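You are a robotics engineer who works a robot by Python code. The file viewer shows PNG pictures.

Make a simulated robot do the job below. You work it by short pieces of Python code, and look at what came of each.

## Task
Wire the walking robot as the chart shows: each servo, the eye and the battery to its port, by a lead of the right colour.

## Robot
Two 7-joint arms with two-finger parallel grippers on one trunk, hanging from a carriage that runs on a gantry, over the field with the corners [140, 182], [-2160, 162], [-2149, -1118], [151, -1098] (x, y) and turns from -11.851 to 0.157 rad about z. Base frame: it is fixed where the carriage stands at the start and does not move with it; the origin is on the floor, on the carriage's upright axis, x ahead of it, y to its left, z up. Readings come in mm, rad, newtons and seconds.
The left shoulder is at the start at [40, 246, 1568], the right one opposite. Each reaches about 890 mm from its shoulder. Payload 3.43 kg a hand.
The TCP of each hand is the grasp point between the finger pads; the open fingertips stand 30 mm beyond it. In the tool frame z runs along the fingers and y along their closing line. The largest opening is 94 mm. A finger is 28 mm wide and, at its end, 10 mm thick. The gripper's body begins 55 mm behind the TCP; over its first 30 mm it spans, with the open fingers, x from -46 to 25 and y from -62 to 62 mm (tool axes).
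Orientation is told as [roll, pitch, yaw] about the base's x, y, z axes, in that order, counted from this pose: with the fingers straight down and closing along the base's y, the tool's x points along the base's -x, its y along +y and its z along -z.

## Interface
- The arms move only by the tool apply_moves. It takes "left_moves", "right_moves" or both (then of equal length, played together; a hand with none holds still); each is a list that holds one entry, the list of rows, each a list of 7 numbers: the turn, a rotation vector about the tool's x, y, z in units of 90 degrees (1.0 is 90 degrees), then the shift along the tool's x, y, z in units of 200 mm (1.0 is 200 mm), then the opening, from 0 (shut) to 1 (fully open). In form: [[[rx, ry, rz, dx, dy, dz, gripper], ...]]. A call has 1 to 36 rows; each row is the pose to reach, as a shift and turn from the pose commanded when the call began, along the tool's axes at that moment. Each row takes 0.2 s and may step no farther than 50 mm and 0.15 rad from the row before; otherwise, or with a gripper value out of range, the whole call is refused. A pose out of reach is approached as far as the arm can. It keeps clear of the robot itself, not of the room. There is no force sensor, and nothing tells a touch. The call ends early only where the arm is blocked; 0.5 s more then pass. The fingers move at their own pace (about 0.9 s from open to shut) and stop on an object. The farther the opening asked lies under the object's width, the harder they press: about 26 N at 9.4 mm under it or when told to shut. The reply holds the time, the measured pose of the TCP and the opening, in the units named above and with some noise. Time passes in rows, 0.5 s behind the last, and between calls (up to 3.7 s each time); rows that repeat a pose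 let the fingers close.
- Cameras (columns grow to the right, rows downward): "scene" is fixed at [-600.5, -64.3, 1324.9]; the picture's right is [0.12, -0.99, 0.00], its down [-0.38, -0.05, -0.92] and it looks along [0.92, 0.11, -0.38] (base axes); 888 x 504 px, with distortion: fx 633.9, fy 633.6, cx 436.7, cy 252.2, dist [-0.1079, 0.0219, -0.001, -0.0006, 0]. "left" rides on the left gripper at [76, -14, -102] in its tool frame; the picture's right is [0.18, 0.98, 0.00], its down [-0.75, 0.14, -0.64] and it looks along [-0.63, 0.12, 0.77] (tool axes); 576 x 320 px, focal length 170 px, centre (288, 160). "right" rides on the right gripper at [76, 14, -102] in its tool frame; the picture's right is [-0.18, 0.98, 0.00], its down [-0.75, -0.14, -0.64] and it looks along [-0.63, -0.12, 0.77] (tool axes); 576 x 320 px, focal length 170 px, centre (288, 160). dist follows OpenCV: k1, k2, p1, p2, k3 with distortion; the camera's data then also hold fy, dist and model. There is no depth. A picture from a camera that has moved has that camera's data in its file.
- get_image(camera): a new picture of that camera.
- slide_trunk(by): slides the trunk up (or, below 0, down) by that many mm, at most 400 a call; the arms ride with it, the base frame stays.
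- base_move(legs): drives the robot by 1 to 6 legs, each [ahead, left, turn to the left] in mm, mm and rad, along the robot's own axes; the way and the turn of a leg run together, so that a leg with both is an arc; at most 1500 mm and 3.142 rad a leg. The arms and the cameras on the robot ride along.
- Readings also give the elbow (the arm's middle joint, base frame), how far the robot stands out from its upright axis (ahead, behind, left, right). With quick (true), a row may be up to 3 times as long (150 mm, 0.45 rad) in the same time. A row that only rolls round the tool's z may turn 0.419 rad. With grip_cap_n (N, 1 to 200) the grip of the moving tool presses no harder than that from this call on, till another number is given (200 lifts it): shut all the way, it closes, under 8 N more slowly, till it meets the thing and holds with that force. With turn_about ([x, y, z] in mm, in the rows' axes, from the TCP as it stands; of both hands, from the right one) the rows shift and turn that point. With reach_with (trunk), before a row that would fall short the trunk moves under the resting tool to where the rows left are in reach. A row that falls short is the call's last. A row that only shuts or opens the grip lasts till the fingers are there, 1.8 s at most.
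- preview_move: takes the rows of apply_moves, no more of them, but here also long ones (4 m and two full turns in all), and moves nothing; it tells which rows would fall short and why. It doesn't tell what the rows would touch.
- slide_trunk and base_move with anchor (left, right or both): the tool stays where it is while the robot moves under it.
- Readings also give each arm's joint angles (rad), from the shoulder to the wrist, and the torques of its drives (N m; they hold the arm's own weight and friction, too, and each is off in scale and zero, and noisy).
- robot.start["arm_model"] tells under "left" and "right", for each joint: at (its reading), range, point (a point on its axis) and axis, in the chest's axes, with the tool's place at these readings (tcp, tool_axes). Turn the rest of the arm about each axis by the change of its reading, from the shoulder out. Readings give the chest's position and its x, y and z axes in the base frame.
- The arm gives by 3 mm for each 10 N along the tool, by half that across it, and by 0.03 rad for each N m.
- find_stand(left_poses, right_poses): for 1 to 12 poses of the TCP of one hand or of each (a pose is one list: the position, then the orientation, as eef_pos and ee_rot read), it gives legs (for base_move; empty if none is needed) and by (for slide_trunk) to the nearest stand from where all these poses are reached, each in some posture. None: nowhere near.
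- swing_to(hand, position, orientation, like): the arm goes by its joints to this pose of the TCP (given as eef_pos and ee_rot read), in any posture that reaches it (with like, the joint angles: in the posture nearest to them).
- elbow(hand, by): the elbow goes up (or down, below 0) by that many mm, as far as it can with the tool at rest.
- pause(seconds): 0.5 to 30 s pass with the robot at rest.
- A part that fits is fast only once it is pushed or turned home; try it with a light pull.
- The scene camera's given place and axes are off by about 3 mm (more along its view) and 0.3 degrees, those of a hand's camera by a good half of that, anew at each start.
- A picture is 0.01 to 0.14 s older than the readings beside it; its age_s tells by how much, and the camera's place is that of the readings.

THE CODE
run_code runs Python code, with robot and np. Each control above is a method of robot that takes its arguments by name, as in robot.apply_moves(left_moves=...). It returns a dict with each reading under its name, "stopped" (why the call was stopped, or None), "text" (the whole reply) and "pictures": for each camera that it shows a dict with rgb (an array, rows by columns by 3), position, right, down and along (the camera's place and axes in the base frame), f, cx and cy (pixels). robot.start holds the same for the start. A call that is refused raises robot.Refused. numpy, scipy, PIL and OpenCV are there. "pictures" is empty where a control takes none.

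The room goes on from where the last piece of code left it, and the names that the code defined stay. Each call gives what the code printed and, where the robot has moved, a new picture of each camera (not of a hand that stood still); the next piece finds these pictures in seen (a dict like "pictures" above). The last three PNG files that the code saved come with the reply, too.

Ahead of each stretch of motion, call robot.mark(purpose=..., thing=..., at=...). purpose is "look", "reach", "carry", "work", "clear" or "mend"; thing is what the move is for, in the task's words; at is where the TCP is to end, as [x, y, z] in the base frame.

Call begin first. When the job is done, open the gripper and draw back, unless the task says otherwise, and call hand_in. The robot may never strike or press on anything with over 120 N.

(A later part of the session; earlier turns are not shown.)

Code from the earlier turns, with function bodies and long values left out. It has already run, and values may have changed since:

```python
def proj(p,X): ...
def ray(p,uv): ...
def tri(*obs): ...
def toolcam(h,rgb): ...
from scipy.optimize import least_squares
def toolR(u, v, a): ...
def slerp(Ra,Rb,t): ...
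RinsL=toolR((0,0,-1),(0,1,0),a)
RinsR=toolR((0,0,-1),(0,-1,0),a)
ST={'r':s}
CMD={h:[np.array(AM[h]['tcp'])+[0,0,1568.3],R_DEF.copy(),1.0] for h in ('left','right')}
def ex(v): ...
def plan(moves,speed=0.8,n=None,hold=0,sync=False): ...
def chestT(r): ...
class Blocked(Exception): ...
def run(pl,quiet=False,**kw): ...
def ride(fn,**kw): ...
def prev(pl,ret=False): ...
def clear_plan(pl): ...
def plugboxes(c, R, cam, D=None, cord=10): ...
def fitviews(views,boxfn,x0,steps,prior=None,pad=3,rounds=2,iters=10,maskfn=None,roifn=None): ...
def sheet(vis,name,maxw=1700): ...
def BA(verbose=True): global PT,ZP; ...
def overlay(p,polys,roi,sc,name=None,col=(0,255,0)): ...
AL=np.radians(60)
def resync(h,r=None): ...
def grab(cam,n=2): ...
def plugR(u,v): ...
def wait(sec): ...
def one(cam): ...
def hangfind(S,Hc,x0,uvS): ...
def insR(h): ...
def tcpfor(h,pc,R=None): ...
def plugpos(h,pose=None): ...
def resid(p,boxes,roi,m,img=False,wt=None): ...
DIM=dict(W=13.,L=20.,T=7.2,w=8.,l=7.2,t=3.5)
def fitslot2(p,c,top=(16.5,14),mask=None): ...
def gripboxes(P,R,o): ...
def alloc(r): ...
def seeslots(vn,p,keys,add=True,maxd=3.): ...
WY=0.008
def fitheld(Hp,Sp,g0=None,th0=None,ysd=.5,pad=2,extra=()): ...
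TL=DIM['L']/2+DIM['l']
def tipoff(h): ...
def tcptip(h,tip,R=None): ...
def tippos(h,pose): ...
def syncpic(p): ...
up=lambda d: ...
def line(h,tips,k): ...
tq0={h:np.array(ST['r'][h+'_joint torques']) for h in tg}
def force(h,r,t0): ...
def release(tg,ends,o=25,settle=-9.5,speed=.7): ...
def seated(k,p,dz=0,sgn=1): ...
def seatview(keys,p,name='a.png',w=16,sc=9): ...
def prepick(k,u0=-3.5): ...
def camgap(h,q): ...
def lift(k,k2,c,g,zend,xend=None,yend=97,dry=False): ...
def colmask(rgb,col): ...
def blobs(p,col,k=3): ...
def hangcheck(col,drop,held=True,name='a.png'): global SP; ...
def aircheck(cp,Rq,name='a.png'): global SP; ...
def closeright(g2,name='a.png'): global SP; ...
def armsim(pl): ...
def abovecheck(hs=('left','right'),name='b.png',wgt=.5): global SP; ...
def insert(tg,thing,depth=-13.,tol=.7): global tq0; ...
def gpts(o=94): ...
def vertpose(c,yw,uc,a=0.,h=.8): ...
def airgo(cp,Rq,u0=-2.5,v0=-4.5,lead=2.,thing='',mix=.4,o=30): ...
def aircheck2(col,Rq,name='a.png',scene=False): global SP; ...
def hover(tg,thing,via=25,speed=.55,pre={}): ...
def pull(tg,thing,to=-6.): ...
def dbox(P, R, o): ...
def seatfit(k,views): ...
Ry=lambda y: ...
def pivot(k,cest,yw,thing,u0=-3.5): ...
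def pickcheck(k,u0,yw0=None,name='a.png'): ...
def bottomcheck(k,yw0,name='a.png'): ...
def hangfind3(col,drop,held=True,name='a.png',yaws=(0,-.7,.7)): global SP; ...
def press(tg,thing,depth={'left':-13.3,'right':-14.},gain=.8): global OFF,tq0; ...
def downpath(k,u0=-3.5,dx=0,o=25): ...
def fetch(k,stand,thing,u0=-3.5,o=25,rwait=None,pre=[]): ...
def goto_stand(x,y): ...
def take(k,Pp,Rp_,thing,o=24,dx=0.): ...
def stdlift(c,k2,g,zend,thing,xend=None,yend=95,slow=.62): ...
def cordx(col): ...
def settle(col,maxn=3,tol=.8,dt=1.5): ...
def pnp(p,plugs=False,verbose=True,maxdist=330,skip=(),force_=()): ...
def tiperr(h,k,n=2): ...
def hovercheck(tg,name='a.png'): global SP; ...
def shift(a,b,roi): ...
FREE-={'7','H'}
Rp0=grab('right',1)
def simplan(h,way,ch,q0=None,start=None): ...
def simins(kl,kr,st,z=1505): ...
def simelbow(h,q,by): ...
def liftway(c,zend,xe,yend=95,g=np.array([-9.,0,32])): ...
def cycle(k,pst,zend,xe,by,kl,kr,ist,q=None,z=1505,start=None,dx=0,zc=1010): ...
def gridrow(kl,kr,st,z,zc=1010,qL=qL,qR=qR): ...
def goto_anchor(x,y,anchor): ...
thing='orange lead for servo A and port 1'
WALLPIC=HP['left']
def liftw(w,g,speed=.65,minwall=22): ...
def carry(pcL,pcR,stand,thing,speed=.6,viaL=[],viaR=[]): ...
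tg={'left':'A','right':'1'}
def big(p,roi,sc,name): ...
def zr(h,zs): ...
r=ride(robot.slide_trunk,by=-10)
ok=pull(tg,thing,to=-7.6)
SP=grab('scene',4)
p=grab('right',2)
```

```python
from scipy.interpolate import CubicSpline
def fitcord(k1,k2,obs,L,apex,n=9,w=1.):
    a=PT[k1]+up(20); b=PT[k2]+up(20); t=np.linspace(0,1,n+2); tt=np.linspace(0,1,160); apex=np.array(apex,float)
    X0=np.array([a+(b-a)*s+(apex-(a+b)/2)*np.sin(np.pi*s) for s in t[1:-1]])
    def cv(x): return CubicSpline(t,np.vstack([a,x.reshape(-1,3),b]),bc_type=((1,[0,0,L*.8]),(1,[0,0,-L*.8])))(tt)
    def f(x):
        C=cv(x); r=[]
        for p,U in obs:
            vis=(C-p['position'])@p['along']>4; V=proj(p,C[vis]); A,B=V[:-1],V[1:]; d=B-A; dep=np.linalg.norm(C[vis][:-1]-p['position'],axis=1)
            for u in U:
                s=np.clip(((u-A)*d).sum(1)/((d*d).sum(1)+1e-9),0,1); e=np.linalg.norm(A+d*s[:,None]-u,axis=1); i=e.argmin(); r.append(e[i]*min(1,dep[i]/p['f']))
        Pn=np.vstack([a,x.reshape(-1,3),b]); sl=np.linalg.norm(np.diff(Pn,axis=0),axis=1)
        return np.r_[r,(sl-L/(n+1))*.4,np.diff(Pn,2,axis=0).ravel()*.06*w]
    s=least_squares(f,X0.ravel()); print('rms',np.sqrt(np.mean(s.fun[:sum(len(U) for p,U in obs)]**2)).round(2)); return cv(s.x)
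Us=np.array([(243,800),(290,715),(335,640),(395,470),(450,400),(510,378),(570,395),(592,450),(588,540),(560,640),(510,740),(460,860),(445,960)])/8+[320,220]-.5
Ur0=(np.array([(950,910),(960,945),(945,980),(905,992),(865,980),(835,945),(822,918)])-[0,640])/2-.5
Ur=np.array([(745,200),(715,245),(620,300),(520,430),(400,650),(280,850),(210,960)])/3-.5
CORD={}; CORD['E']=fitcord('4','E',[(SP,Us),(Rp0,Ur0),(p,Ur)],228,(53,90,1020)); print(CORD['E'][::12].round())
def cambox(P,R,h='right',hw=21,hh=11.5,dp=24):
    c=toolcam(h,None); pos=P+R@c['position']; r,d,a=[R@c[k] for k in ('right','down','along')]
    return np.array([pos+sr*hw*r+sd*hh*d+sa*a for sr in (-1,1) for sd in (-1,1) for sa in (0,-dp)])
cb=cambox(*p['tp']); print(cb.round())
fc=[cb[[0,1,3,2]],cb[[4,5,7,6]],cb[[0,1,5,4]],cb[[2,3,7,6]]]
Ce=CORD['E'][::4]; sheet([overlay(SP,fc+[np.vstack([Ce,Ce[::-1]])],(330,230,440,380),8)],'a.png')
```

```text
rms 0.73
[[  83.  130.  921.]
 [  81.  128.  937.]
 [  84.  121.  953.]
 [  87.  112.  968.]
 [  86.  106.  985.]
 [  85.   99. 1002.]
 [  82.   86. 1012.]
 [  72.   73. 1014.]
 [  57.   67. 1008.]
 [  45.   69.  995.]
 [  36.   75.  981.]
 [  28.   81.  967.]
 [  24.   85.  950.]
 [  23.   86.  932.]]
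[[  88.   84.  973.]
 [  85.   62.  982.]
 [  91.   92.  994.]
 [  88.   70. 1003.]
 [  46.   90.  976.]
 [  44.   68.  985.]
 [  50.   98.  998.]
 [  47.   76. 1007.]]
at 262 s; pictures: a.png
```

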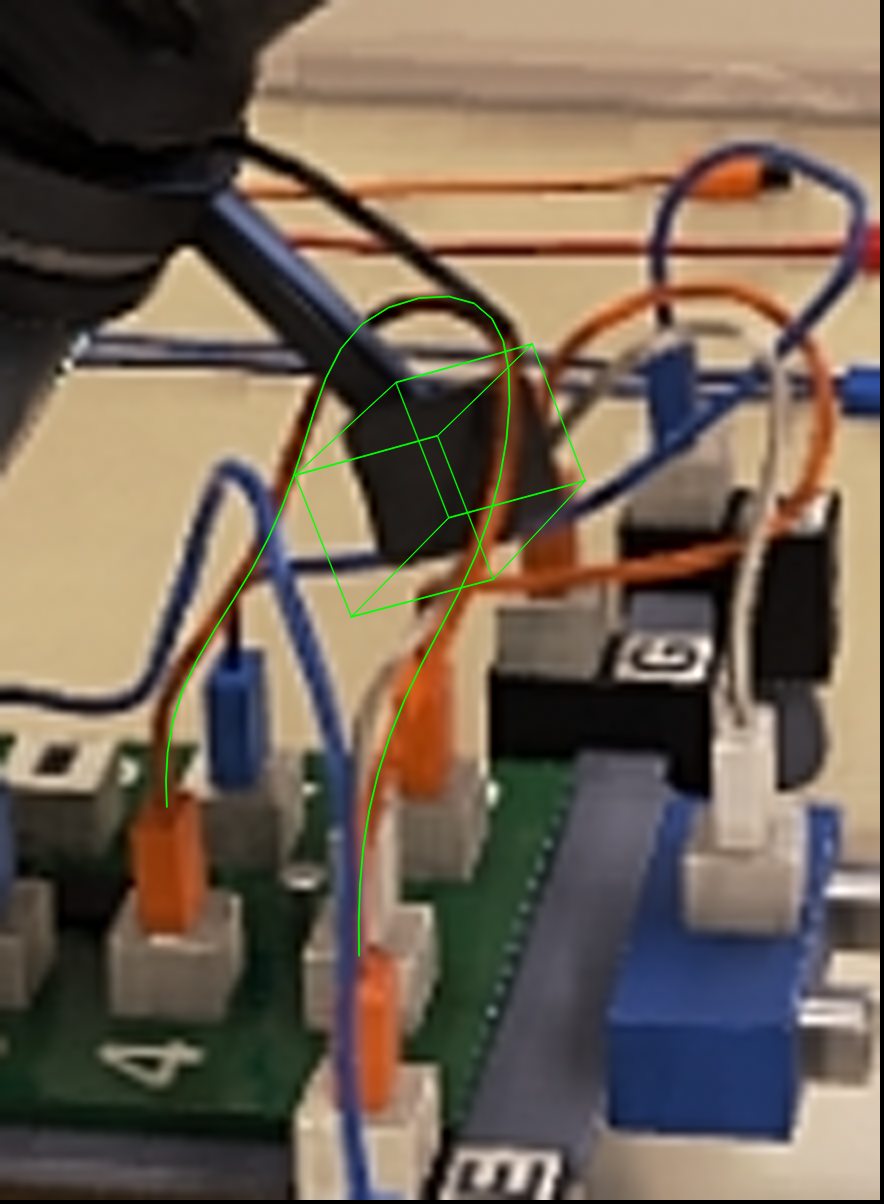

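```python
def cambox(P,R,h='right',hw=11.5,hh=11.5,dp=24):
    c=toolcam(h,None); pos=P+R@c['position']; r,d,a=[R@c[k] for k in ('right','down','along')]
    return np.array([pos+sr*hw*r+sd*hh*d+sa*a for sr in (-1,1) for sd in (-1,1) for sa in (-1,-dp)])
def swingpose(P,R,th,yaw=0,d=(0,0,0),arm=215):
    W=P-R[:,2]*arm; tip=P+R@[-8,0,30]; R2=ex([th,0,0])@R; P2=W+R2[:,2]*arm; t2=P2+R2@[-8,0,30]
    R3=ex([0,0,yaw])@R2; return t2-R3@[-8,0,30]+d,R3
robot.mark(purpose='clear',thing=thing,at=[22,310,1000])
pl={}
for h,k in tg.items():
    P,R=tcptip(h,PT[k]+OFF[h]+up(-9.2)); pl[h]=[(P,R,0.),(P,R,26/94)]
print(prev(pl)); r=run(pl,quiet=True); print(r['left_opening'],r['right_opening'])
PL,RL=CMD['left'][:2]; PR,RR=CMD['right'][:2]
wR=[(*swingpose(PR,RR,.06,0,(0,0,1)),26),(*swingpose(PR,RR,.20,-.04,(0,0,3)),27)]
wL=[(PL-RL[:,2]*16+up(4),RL,26),(PL-RL[:,2]*60+up(10),RL,28)]
print(wR[-1][0],cambox(*wR[-1][:2]).round().tolist())
pl=plan({'left':wL,'right':wR},speed=.45,sync=True); t=prev(pl); print(t,armsim(pl),clear_plan(pl))
if 'every row' not in t or 'short' in t: raise Blocked(t)
r=run(pl); FREE-={'A','1'}
SP=grab('scene',4); big(SP,(200,200,470,420),6,'s.png')
```

```text
every row is in reach
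26.0 25.8
[ 80.48 240.01 958.97] [[72.0, 112.0, 975.0], [68.0, 90.0, 980.0], [75.0, 116.0, 998.0], [72.0, 93.0, 1002.0], [49.0, 116.0, 978.0], [46.0, 93.0, 982.0], [53.0, 119.0, 1001.0], [49.0, 97.0, 1005.0]]
every row is in reach {'left': ([0.26, 1.71, -1.22, 2.06, -0.49, 0.26, 0.25], [-139.0, 484.0, 1469.0], 188), 'right': ([0.8, -0.31, -1.73, 1.12, -0.52, -0.43, 0.99], [77.0, -215.0, 1225.0], 174)} {'left': {'table': 94, 'wallx': 557, 'wally': 143, 'sill': 578, 'walker': 2, 'chart': 51}, 'right': {'table': 82, 'wallx': 496, 'wally': 314, 'sill': 466, 'walker': 0, 'chart': 157}}
left [  21.1  300.  1001.5] err [0.33 3.88 0.87] rot err [ 2. -2.  8.] open 33.0 q [0.251, 1.716, -1.22, 2.054, -0.49, 0.26, 0.253] el [-141.3, 484.5, 1469.9]
right [ 79.5 241.6 956. ] err [-0.98  1.59 -2.97] rot err [-6.  2.  2.] open 25.8 q [0.792, -0.319, -1.728, 1.096, -0.525, -0.424, 0.981] el [73.3, -213.0, 1226.1]
t 264.5 chest [-184.1, -102.2, 1447.0] stopped None
at 265 s; pictures: scene, right, left, s.png
```

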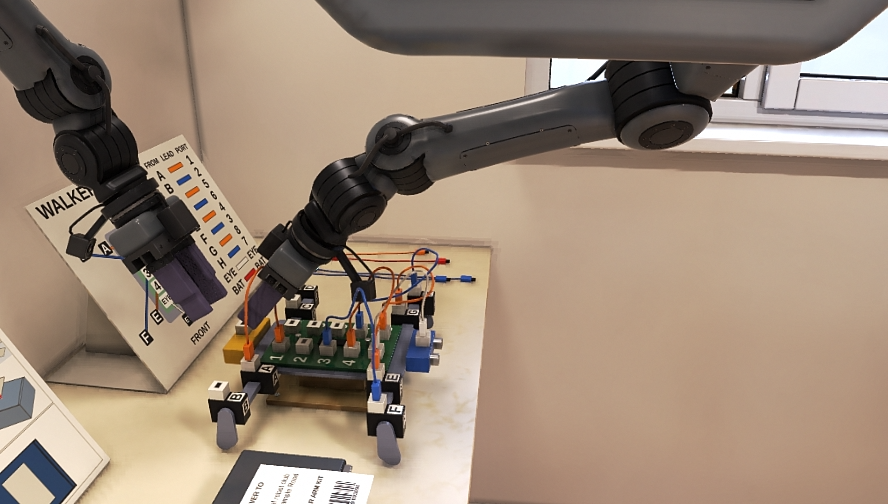

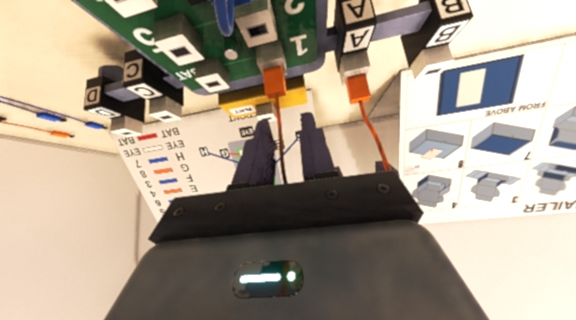

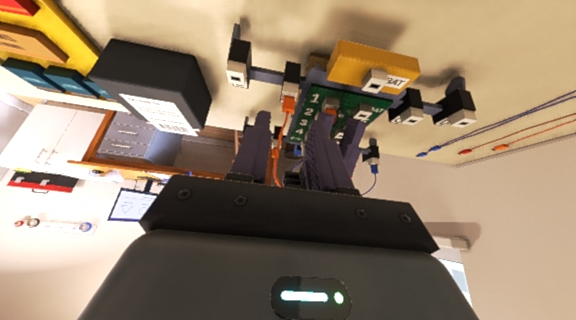

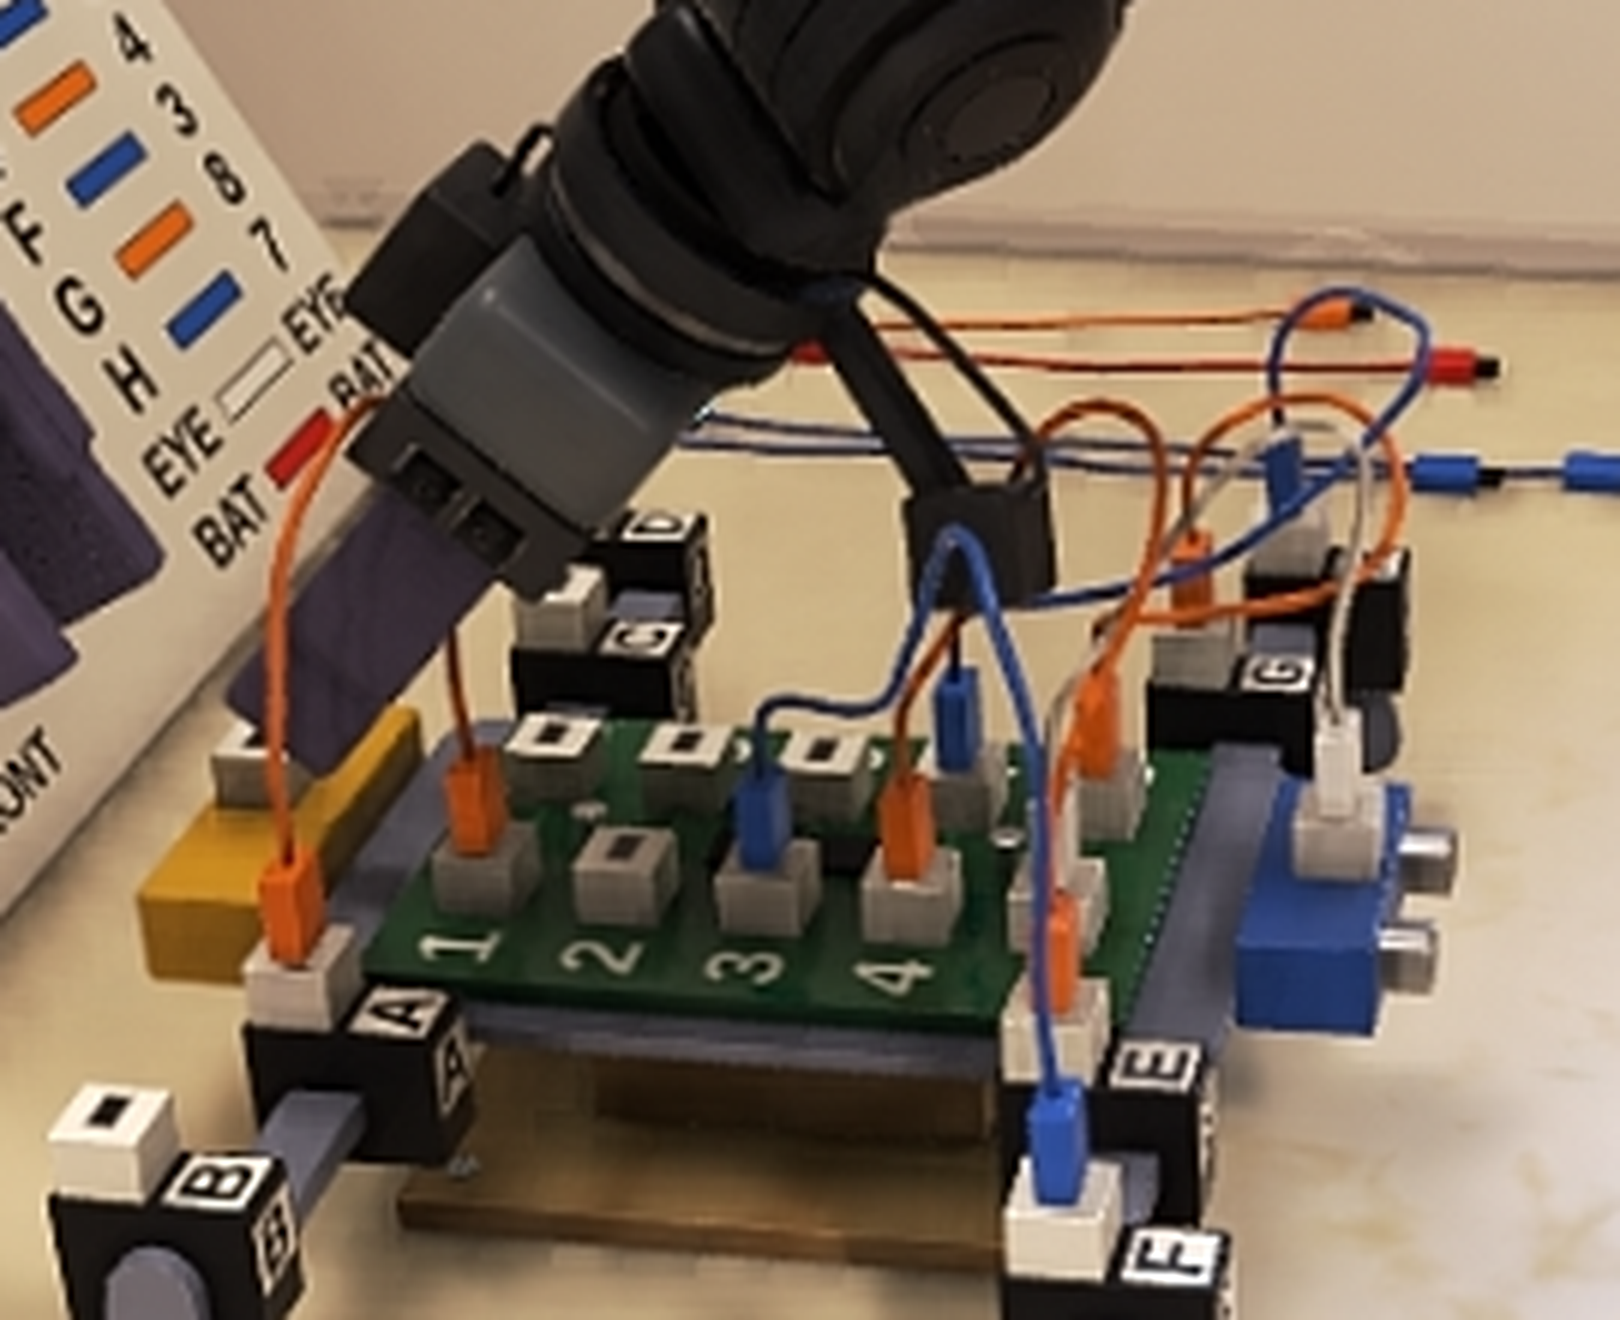

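```python
resync('left'); resync('right'); PR,RR=CMD['right'][:2]; PL,RL=CMD['left'][:2]
wR=[(PR+[0,-3,18],RR,26),(PR+[0,-9,42],RR,26),(PR+[0,-46,86],RR,26),(PR+[25,-120,112],slerp(RR,RinsR,.5),29),((190,-40,1060),RinsR,32)]
wL=[((120,298,1005),RinsL,28),((185,250,1003),RinsL,28)]
pl=plan({'left':wL,'right':wR},speed=.6); t=prev(pl); print(t,armsim(pl),clear_plan(pl),len(pl['left']))
if 'every row' not in t or 'short' in t: raise Blocked(t)
print([np.round(w[0]).tolist() for w in pl['right']]); print([np.round(w[0]).tolist() for w in pl['left']])
robot.mark(purpose='clear',thing=thing,at=[185,250,1003]); r=run(pl)
SP=grab('scene',4); big(SP,(200,200,470,420),6,'s.png'); VL=grab('left',2); VR=grab('right',2); pnp(VL); pnp(VR)
```

```text
every row is in reach {'left': ([0.53, 1.28, -0.98, 1.75, -1.03, 0.17, 0.32], [-67.0, 461.0, 1350.0], 188), 'right': ([1.02, 0.41, -1.42, 1.84, -1.08, -0.36, 1.17], [134.0, -454.0, 1282.0], 173)} {'left': {'table': 148, 'wallx': 393, 'wally': 140, 'sill': 434, 'walker': 57, 'chart': 49}, 'right': {'table': 110, 'wallx': 388, 'wally': 313, 'sill': 316, 'walker': 18, 'chart': 158}} 17
[[80.0, 241.0, 962.0], [80.0, 238.0, 980.0], [80.0, 231.0, 1003.0], [80.0, 216.0, 1024.0], [80.0, 198.0, 1041.0], [83.0, 178.0, 1052.0], [91.0, 156.0, 1061.0], [100.0, 133.0, 1067.0], [110.0, 111.0, 1068.0], [119.0, 89.0, 1068.0], [129.0, 68.0, 1068.0], [140.0, 46.0, 1067.0], [151.0, 24.0, 1066.0], [163.0, 3.0, 1065.0], [176.0, -19.0, 1063.0], [187.0, -35.0, 1061.0], [190.0, -40.0, 1060.0]]
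[[24.0, 300.0, 1001.0], [34.0, 299.0, 1002.0], [46.0, 299.0, 1002.0], [59.0, 299.0, 1003.0], [71.0, 299.0, 1004.0], [83.0, 299.0, 1004.0], [95.0, 299.0, 1005.0], [106.0, 298.0, 1005.0], [117.0, 298.0, 1005.0], [128.0, 297.0, 1005.0], [138.0, 293.0, 1005.0], [148.0, 287.0, 1005.0], [158.0, 279.0, 1004.0], [167.0, 270.0, 1004.0], [176.0, 260.0, 1004.0], [183.0, 253.0, 1003.0], [185.0, 250.0, 1003.0]]
left [ 185.3  249.1 1002.9] err [ 0.3 -0.9 -0.1] rot err [-4.  3. -5.] open 27.7 q [0.529, 1.265, -0.976, 1.742, -1.037, 0.175, 0.304] el [-64.9, 461.8, 1349.1]
right [ 189.7  -41.4 1062.2] err [-0.3 -1.4  2.2] rot err [ 1. -4. -2.] open 31.2 q [1.021, 0.412, -1.421, 1.85, -1.075, -0.361, 1.18] el [135.8, -455.7, 1283.7]
t 268.5 chest [-183.7, -101.7, 1449.4] stopped None
left pnp [ 0.65 -0.3   0.15  0.17 -0.46 -0.06] [] ['C', '5', 'BAT', '6', 'D', '2']
right pnp [0.55 0.2  0.65 0.   0.   0.  ]  []
at 269 s; pictures: scene, right, left, s.png
```

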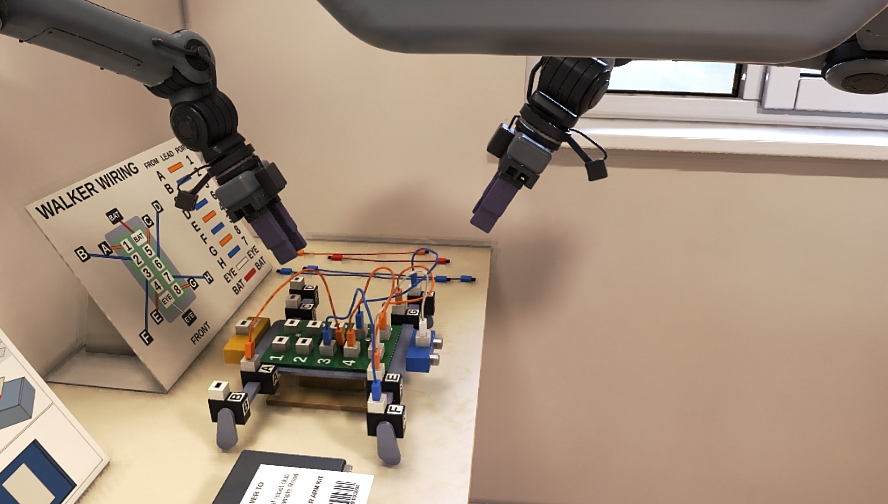

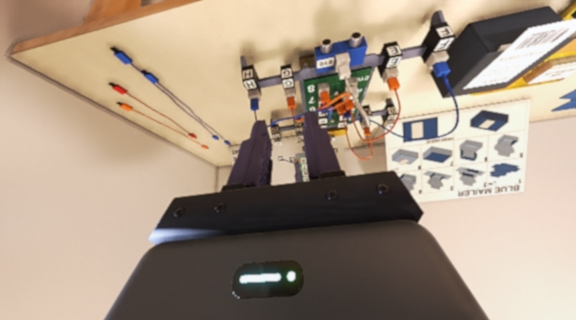

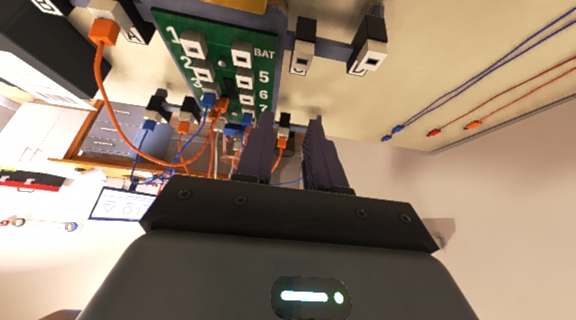

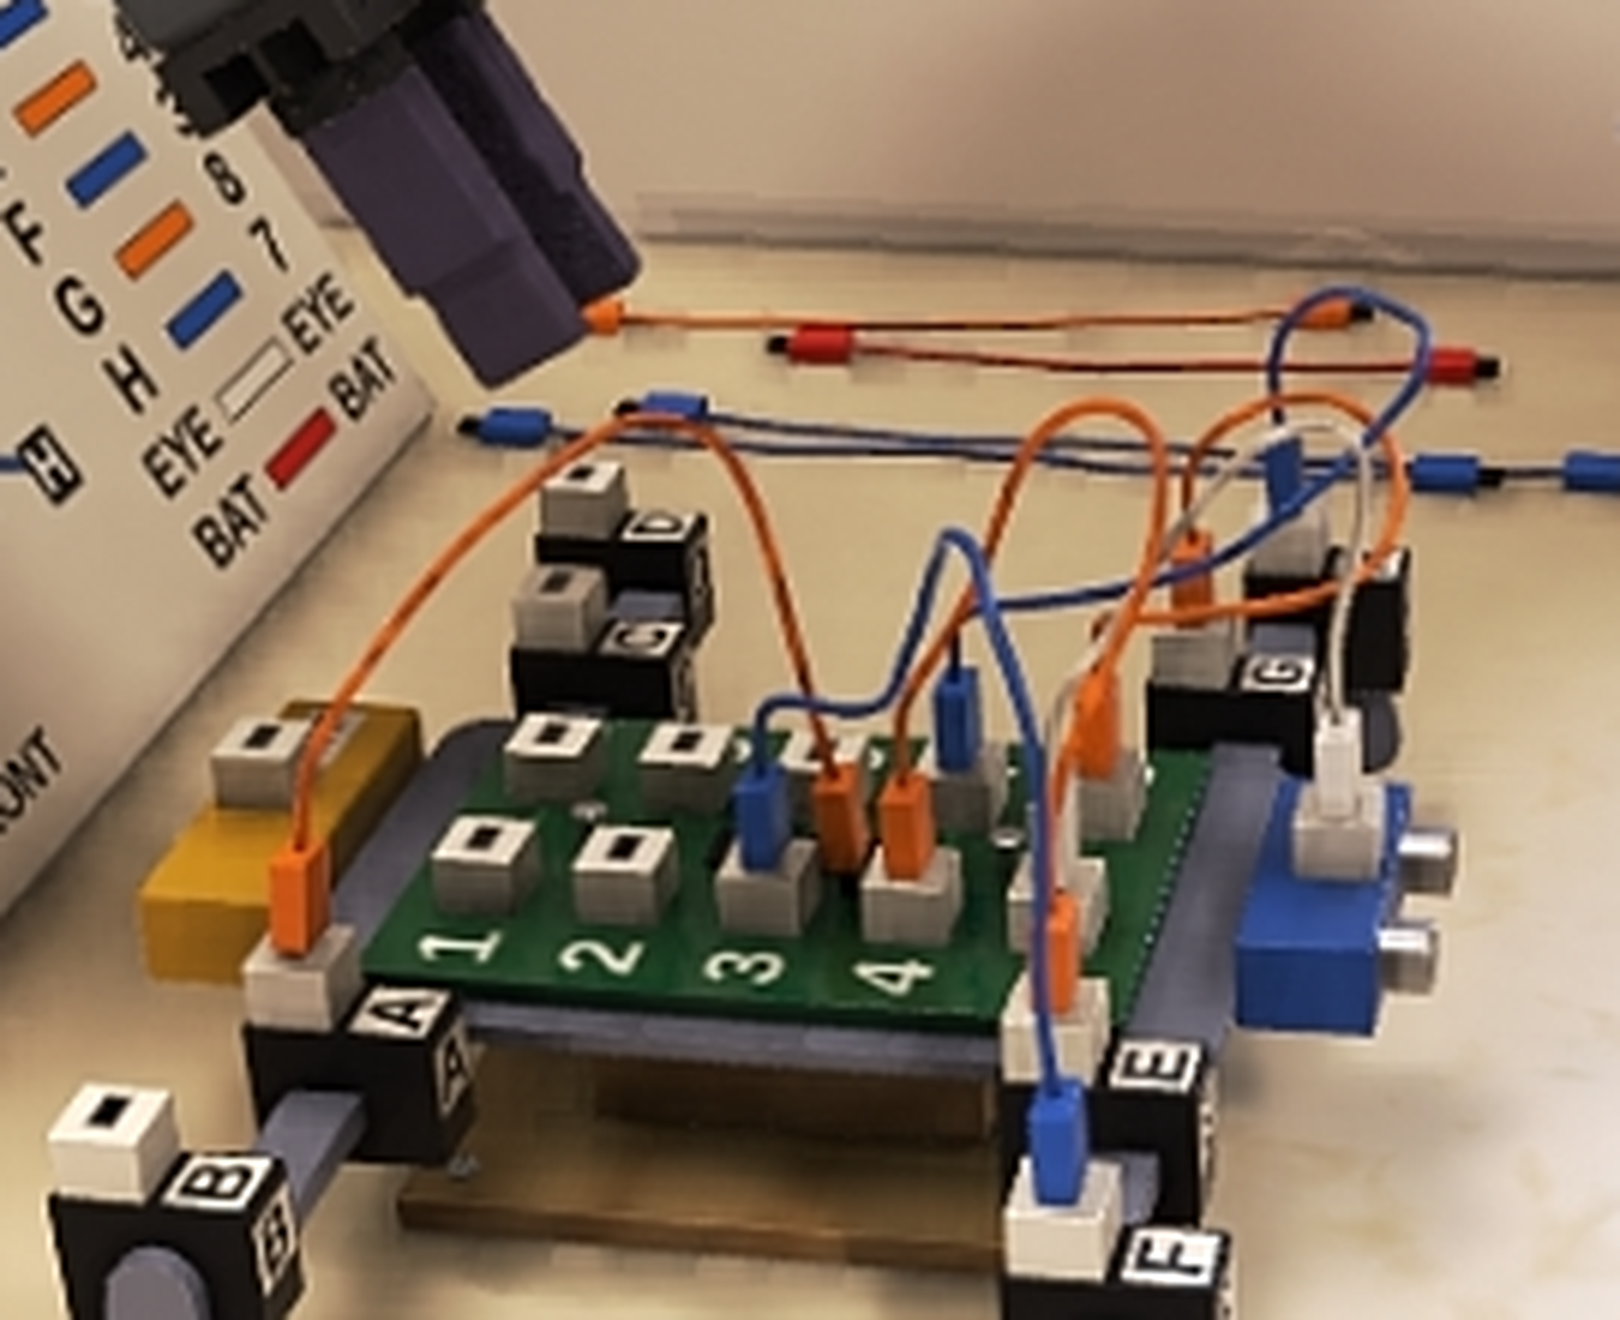

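```python
big(VL,(60,0,330,200),6,'l.png'); big(VR,(240,20,480,180),7,'r.png')
FREE|={'1'}
```

```text
at 269 s; pictures: l.png, r.png
```

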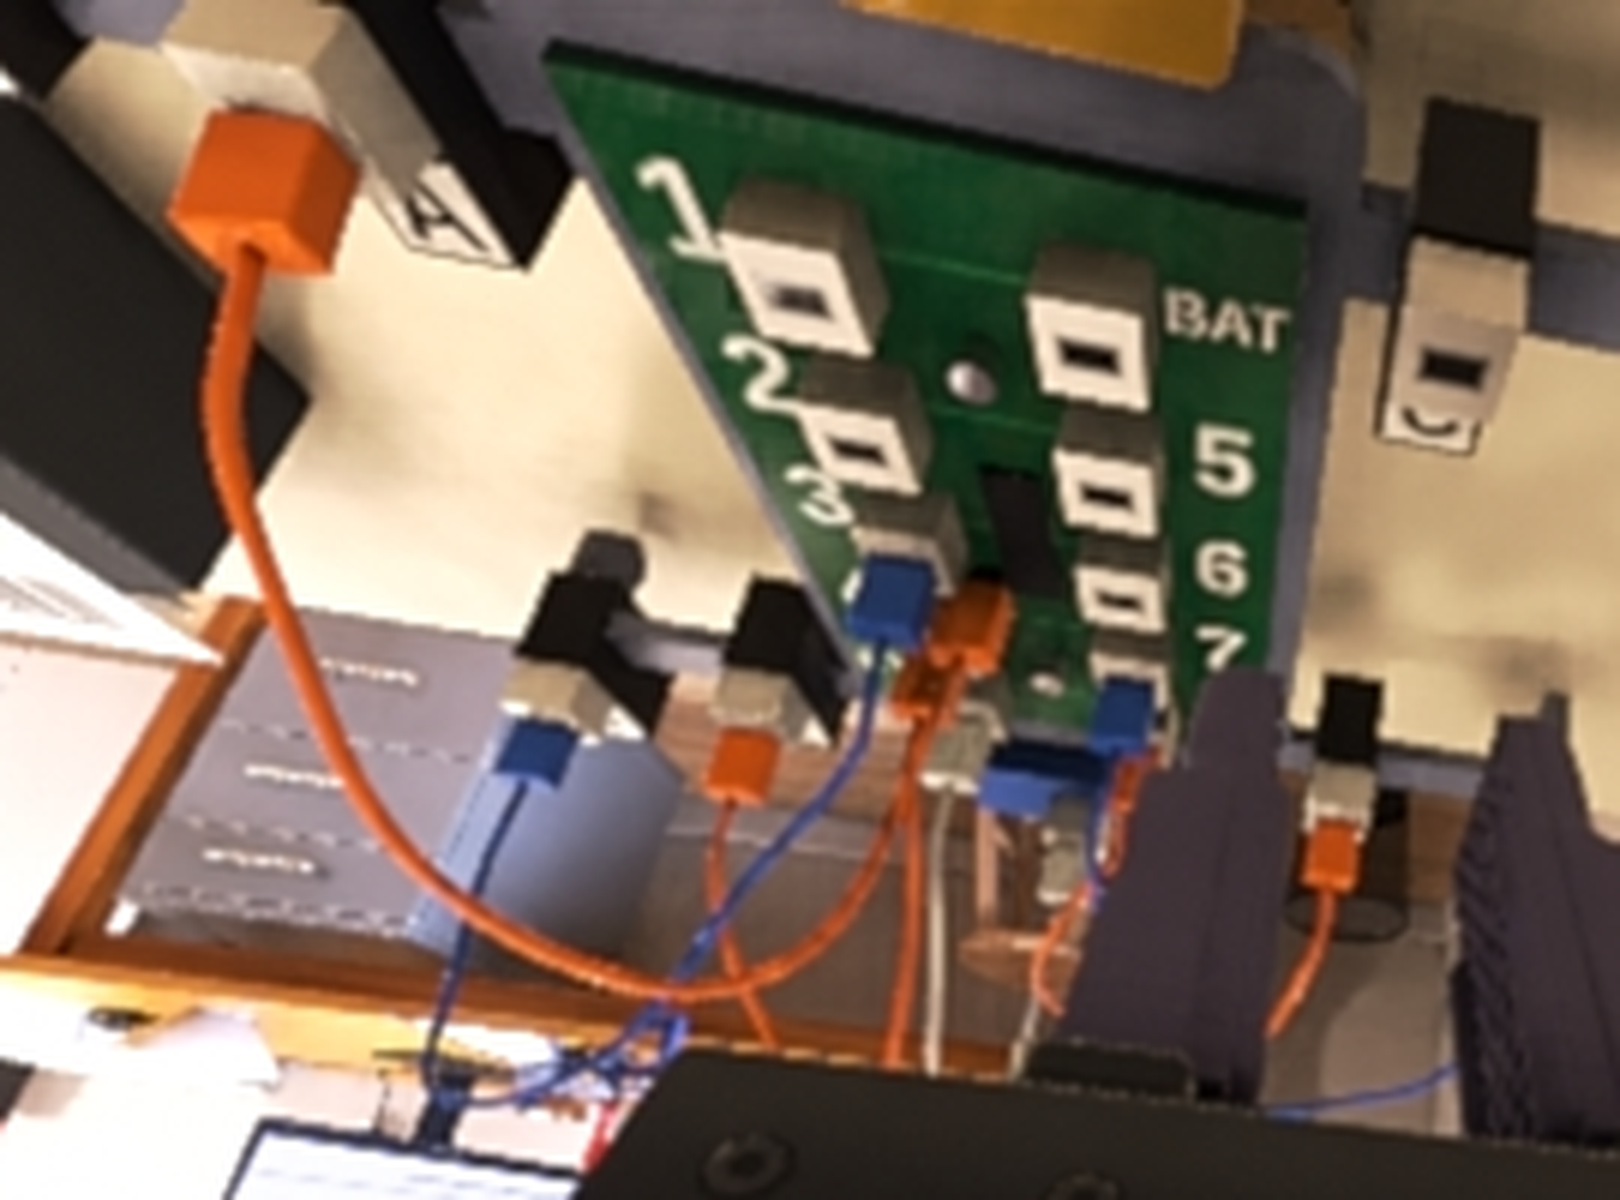

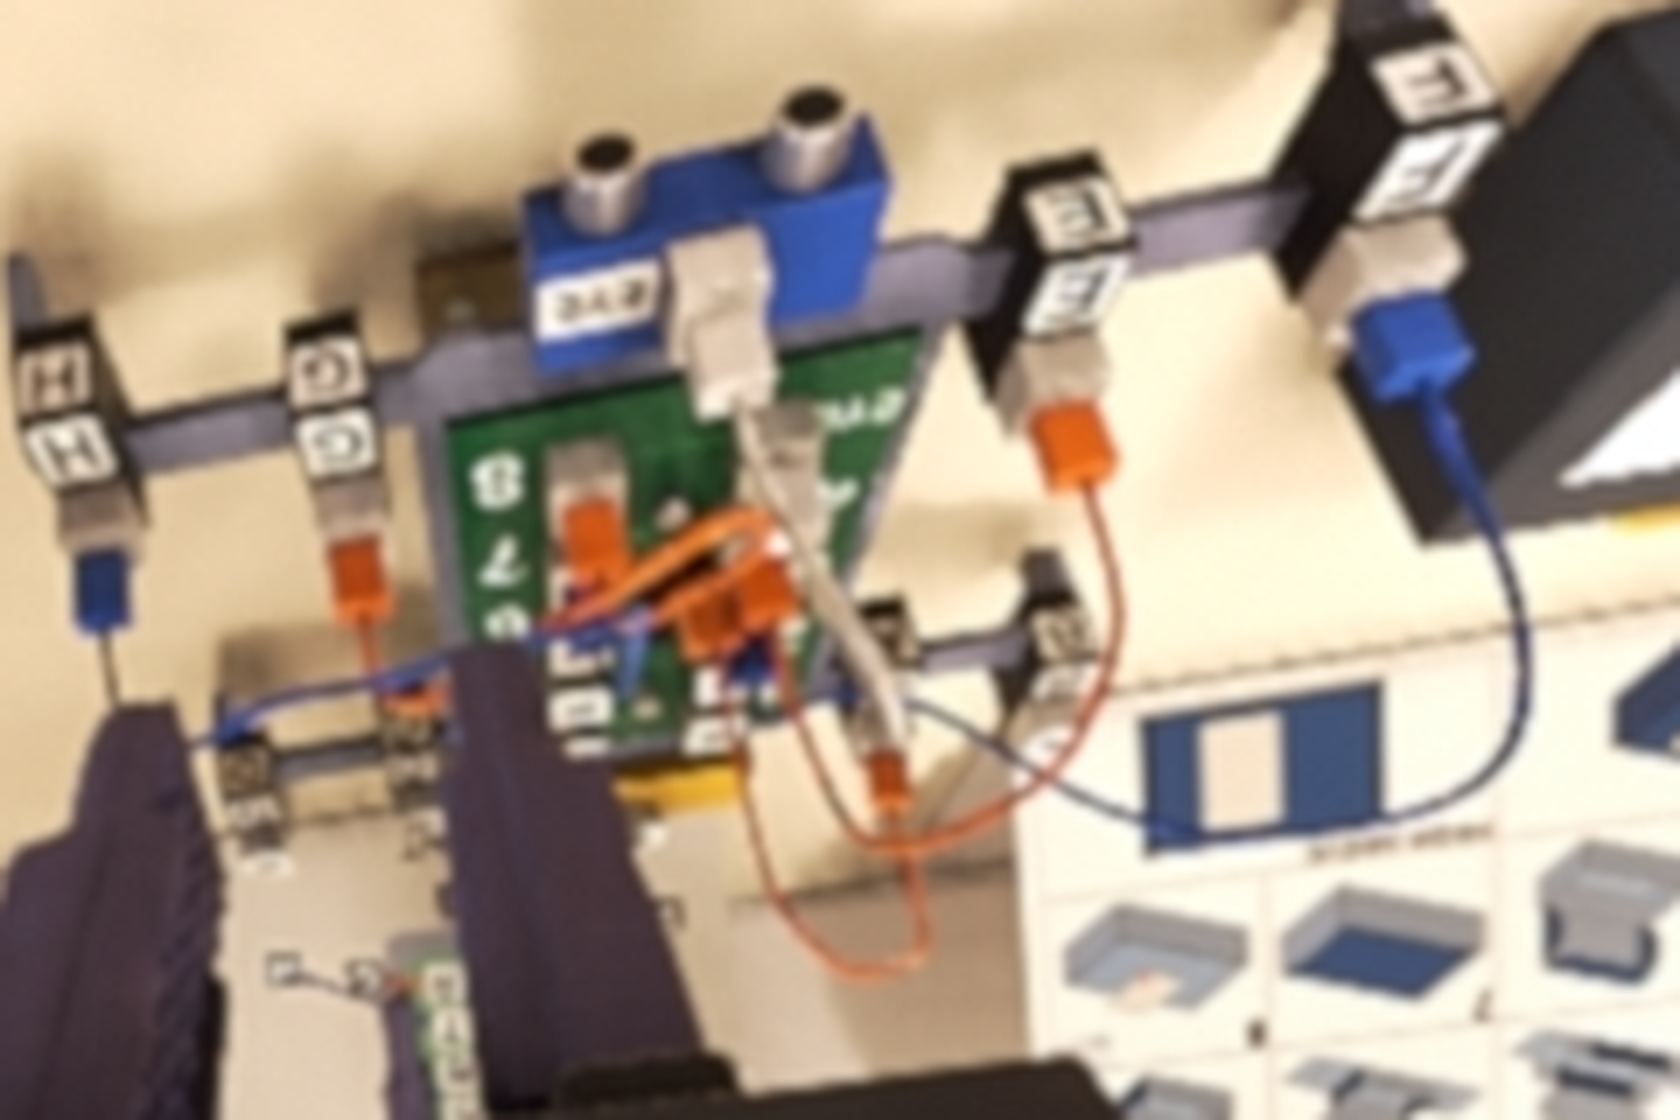

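```python
S6=lambda U:np.array(U,float)/6+[200,200]-.5
L6=lambda U:np.array(U,float)/6+[60,0]-.5
R7=lambda U:np.array(U,float)/7+[240,20]-.5
c0,e=tri((SP,S6([(840,820)])[0]),(VL,L6([(972,625)])[0])); print(c0,e, proj(VR,c0),R7([(712,618)]))
Rv=plugR((0,0,-1),(0,1,0))
x,sd,e,v=fitviews([SP,VL],lambda x,p:plugboxes(x[:3],Rv@ex(x[3:]),p['position'],cord=3),[*c0,0,0,0],[.4,.4,.4,.03,.05,.03],prior=lambda x:x[3:]*60,pad=1,rounds=3,iters=8)
Rl=Rv@ex(x[3:]); print(x,sd,e,'u',Rl[:,1],'v',Rl[:,2]); LOOSE=(x[:3],Rl)
vis=v+seatfit('A',[SP,VL])
for k in ('E','F','G','H'): vis+=seatfit(k,[SP,VR])
sheet(vis,'a.png',1800)
PT['loose']=x[:3]-Rl[:,1]*10-up(20)
CORD['A']=fitcord('A','loose',[(SP,S6([(302,800),(320,735),(380,640),(450,555),(540,470),(620,422),(665,417),(715,440),(755,510),(790,620),(815,710),(832,765)])),(VL,L6([(228,330),(222,420),(250,540),(310,690),(380,830),(470,920),(570,975),(670,995),(780,965),(850,900),(900,800),(935,710)])),(VR,R7([(735,720),(750,820),(780,905),(830,965),(880,975),(922,950),(915,880)]))],228,(60,190,1010)); print(CORD['A'][::8].round().tolist())
CORD['F']=fitcord('3','F',[(SP,S6([(762,730),(790,705),(850,710),(890,695),(920,610),(950,538),(980,570),(1020,700),(1040,830),(1045,1000)])),(VL,L6([(870,700),(850,770),(790,830),(720,930),(660,1010),(560,1070),(470,1100),(432,1080),(470,900),(510,810)])),(VR,R7([(920,705),(1020,765),(1140,830),(1280,838),(1420,815),(1510,760),(1522,650),(1490,520),(1440,420)]))],278,(10,115,1000)); print(CORD['F'][::12].round().tolist())
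```

```text
[ 95.23 149.93 904.18] [array([-0.1,  0.1]), array([0.1, 0.1])] [[340.71 108.36]] [[341.21 107.79]]
[ 95.33 149.03 904.41  -0.11  -0.13  -0.02] [0.16 0.13 0.13 0.01 0.02 0.01] 10.155701406110362 u [ 0.03 -0.11 -0.99] v [-0.13  0.98 -0.11]
A [ 0.07 -0.37  0.82  0.05  0.15] 0.08 10.1
E [-0.57 -0.63  0.19 -0.11 -0.04] 0.18 12.7
F [-0.4  -0.3  -0.23 -0.03 -0.01] 0.12 10.5
G [-0.1  -0.1  -0.24  0.   -0.03] 0.23 11.8
H [-0.65  0.18 -0.73 -0.09  0.04] 0.22 11.2
rms 0.55
[[23.0, 244.0, 929.0], [24.0, 242.0, 939.0], [27.0, 238.0, 950.0], [29.0, 233.0, 960.0], [31.0, 227.0, 970.0], [35.0, 221.0, 979.0], [38.0, 214.0, 987.0], [42.0, 206.0, 995.0], [47.0, 198.0, 1002.0], [55.0, 191.0, 1007.0], [65.0, 185.0, 1009.0], [74.0, 177.0, 1008.0], [82.0, 171.0, 1003.0], [88.0, 166.0, 994.0], [91.0, 163.0, 982.0], [93.0, 160.0, 971.0], [94.0, 158.0, 960.0], [93.0, 156.0, 948.0], [93.0, 154.0, 936.0], [94.0, 151.0, 924.0]]
rms 0.53
[[83.0, 162.0, 921.0], [81.0, 156.0, 939.0], [72.0, 141.0, 947.0], [59.0, 127.0, 953.0], [49.0, 119.0, 971.0], [40.0, 112.0, 989.0], [27.0, 107.0, 1005.0], [11.0, 100.0, 1016.0], [-6.0, 89.0, 1020.0], [-25.0, 80.0, 1015.0], [-33.0, 75.0, 998.0], [-36.0, 74.0, 976.0], [-40.0, 74.0, 955.0], [-38.0, 72.0, 933.0]]
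at 269 s; pictures: a.png
```

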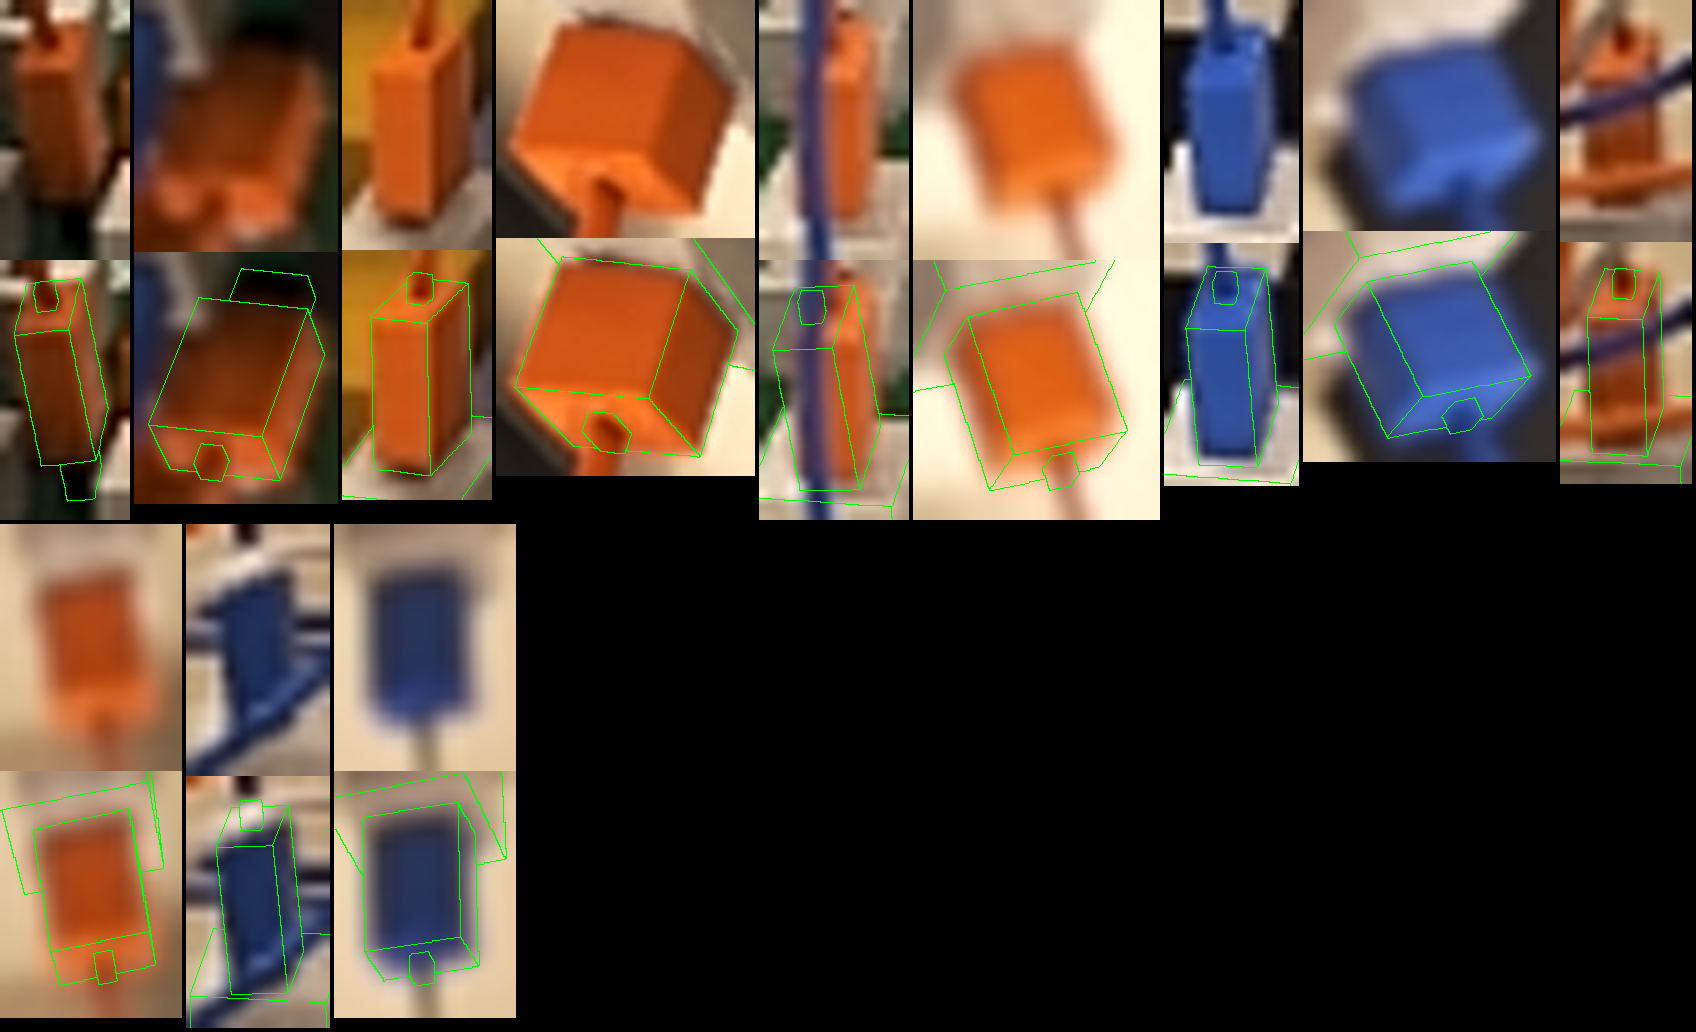

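```python
print(AL,WY,TL)
def hyp(P,R,st):
    c,A=chestT(ST['r']); H=ex([0,0,st[3]]); ch=np.array(st[:3],float)
    return c+A@H.T@(P-ch),A@H.T@R
def inspose(h,k,lean,dz,u0=-4,v0=-4.):
    Rp=plugR((0,0,-1),(0,1 if h=='left' else -1,0)); u,v=Rp[:,1],Rp[:,2]; R=toolR(u,v,lean); c1=PT[k]+up(dz+17.1)+u0*u+(v0-DIM['T']/2)*v
    return c1-R@[-14,0,30],R
def reach(h,k,lean,st,dzs=(80,50,25,10,0,-8,-14,-20,-26,-32,-40)):
    rows=[(*hyp(*inspose(h,k,lean,dz),st),CMD[h][2]) for dz in dzs]; t=prev({h:rows})
    if 'every row' in t: return 'ok'
    import re; n=int(re.search(r'row (\d+)',t).group(1)); return '%d%s'%(dzs[n-1],'B' if 'body' in t else 'R')
resync('right'); resync('left')
print('check',reach('right','1',np.radians(30),(-184.6,-101.7,1460,-.002)))
for z in (1450,1410):
  for hd in (0,.15):
    for y in (-102,-85):
        print(z,hd,y,[(x,reach('right','1',np.radians(20),(x,y,z,hd))) for x in (-120,-160,-200,-240,-280)])
```

```text
1.0471975511965976 0.008 17.2
check ok
1450 0 -102 [(-120, 'ok'), (-160, 'ok'), (-200, 'ok'), (-240, '-32B'), (-280, '-20B')]
1450 0 -85 [(-120, 'ok'), (-160, 'ok'), (-200, 'ok'), (-240, 'ok'), (-280, '-40B')]
1450 0.15 -102 [(-120, 'ok'), (-160, 'ok'), (-200, 'ok'), (-240, 'ok'), (-280, 'ok')]
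1450 0.15 -85 [(-120, 'ok'), (-160, 'ok'), (-200, 'ok'), (-240, 'ok'), (-280, 'ok')]
1410 0 -102 [(-120, 'ok'), (-160, 'ok'), (-200, 'ok'), (-240, 'ok'), (-280, 'ok')]
1410 0 -85 [(-120, 'ok'), (-160, 'ok'), (-200, 'ok'), (-240, 'ok'), (-280, 'ok')]
1410 0.15 -102 [(-120, 'ok'), (-160, 'ok'), (-200, 'ok'), (-240, 'ok'), (-280, 'ok')]
1410 0.15 -85 [(-120, 'ok'), (-160, 'ok'), (-200, 'ok'), (-240, 'ok'), (-280, 'ok')]
at 269 s; pictures: scene
```

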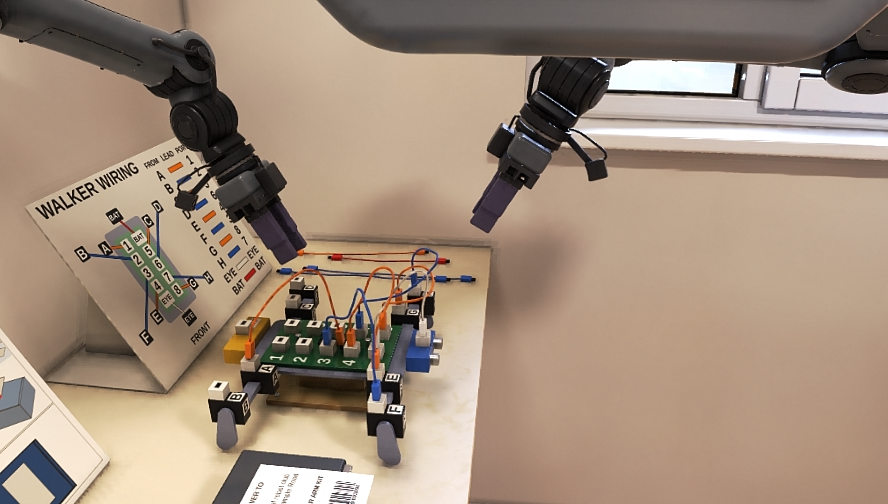

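```python
D=np.radians
print('check',reach('right','1',D(60),(-184.6,-101.7,1460,-.002)))
for z in (1450,1410,1370):
  for hd in (0,.15):
    for y in (-102,-85):
        print(z,hd,y,[(x,reach('right','1',D(70),(x,y,z,hd))) for x in (-80,-120,-160,-200,-240,-280)])
# side wall from the table corner seen by the left camera
def onplane(p,u,z):
    d=ray(p,np.array(u,float)) if 'ray' in globals() else None
    return d
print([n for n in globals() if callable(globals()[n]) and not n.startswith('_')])
big(WALLPIC,(250,0,450,200),6,'l.png')
```

```text
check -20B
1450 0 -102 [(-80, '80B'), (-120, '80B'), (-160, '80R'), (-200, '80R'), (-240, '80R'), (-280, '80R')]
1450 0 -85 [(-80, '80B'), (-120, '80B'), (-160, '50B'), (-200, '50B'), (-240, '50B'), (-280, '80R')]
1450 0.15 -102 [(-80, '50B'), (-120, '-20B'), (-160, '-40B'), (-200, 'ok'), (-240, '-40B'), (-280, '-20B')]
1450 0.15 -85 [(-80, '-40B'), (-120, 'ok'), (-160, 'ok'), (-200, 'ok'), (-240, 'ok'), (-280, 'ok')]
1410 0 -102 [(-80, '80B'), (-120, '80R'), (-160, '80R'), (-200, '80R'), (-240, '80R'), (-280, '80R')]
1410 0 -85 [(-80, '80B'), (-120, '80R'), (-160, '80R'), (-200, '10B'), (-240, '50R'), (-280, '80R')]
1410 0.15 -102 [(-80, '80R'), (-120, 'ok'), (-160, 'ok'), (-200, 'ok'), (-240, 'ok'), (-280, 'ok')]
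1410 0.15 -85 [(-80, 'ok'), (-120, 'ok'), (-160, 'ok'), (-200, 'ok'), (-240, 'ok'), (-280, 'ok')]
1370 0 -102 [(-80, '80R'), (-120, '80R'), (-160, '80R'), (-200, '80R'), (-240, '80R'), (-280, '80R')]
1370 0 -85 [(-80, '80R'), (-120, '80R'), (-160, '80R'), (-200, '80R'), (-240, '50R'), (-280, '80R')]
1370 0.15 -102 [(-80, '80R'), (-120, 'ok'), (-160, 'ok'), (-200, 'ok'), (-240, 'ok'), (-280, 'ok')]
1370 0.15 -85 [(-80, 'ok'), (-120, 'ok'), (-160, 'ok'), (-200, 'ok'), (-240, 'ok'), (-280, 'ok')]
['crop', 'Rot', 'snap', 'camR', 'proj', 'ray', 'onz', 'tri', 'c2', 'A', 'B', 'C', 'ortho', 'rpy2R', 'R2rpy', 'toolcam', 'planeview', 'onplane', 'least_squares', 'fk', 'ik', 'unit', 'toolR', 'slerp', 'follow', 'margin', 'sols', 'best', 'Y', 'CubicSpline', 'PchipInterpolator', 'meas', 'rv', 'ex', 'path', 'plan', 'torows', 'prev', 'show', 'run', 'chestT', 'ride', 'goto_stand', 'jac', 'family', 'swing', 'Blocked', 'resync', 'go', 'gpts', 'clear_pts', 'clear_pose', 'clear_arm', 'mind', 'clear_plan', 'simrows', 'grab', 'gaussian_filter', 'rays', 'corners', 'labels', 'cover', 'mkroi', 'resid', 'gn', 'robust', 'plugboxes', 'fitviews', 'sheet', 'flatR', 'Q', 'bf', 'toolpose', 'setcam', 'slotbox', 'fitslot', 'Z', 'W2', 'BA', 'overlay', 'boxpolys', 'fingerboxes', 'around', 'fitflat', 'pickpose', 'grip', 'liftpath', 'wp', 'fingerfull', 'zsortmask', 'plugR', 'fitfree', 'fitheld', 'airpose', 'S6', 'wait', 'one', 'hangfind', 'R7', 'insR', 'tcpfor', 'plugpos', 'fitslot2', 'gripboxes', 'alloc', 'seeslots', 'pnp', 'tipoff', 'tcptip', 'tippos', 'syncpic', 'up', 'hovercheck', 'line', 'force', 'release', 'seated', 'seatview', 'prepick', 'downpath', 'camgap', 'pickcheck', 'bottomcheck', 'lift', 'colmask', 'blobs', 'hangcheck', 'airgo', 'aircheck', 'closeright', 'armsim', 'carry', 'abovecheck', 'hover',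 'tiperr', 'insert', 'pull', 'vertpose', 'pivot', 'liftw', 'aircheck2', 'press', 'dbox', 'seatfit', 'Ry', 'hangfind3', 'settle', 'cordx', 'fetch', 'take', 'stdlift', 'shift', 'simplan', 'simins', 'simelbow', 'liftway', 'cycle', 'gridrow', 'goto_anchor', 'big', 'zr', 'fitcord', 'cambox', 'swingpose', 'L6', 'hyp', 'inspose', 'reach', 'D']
at 269 s; pictures: scene, l.png
```

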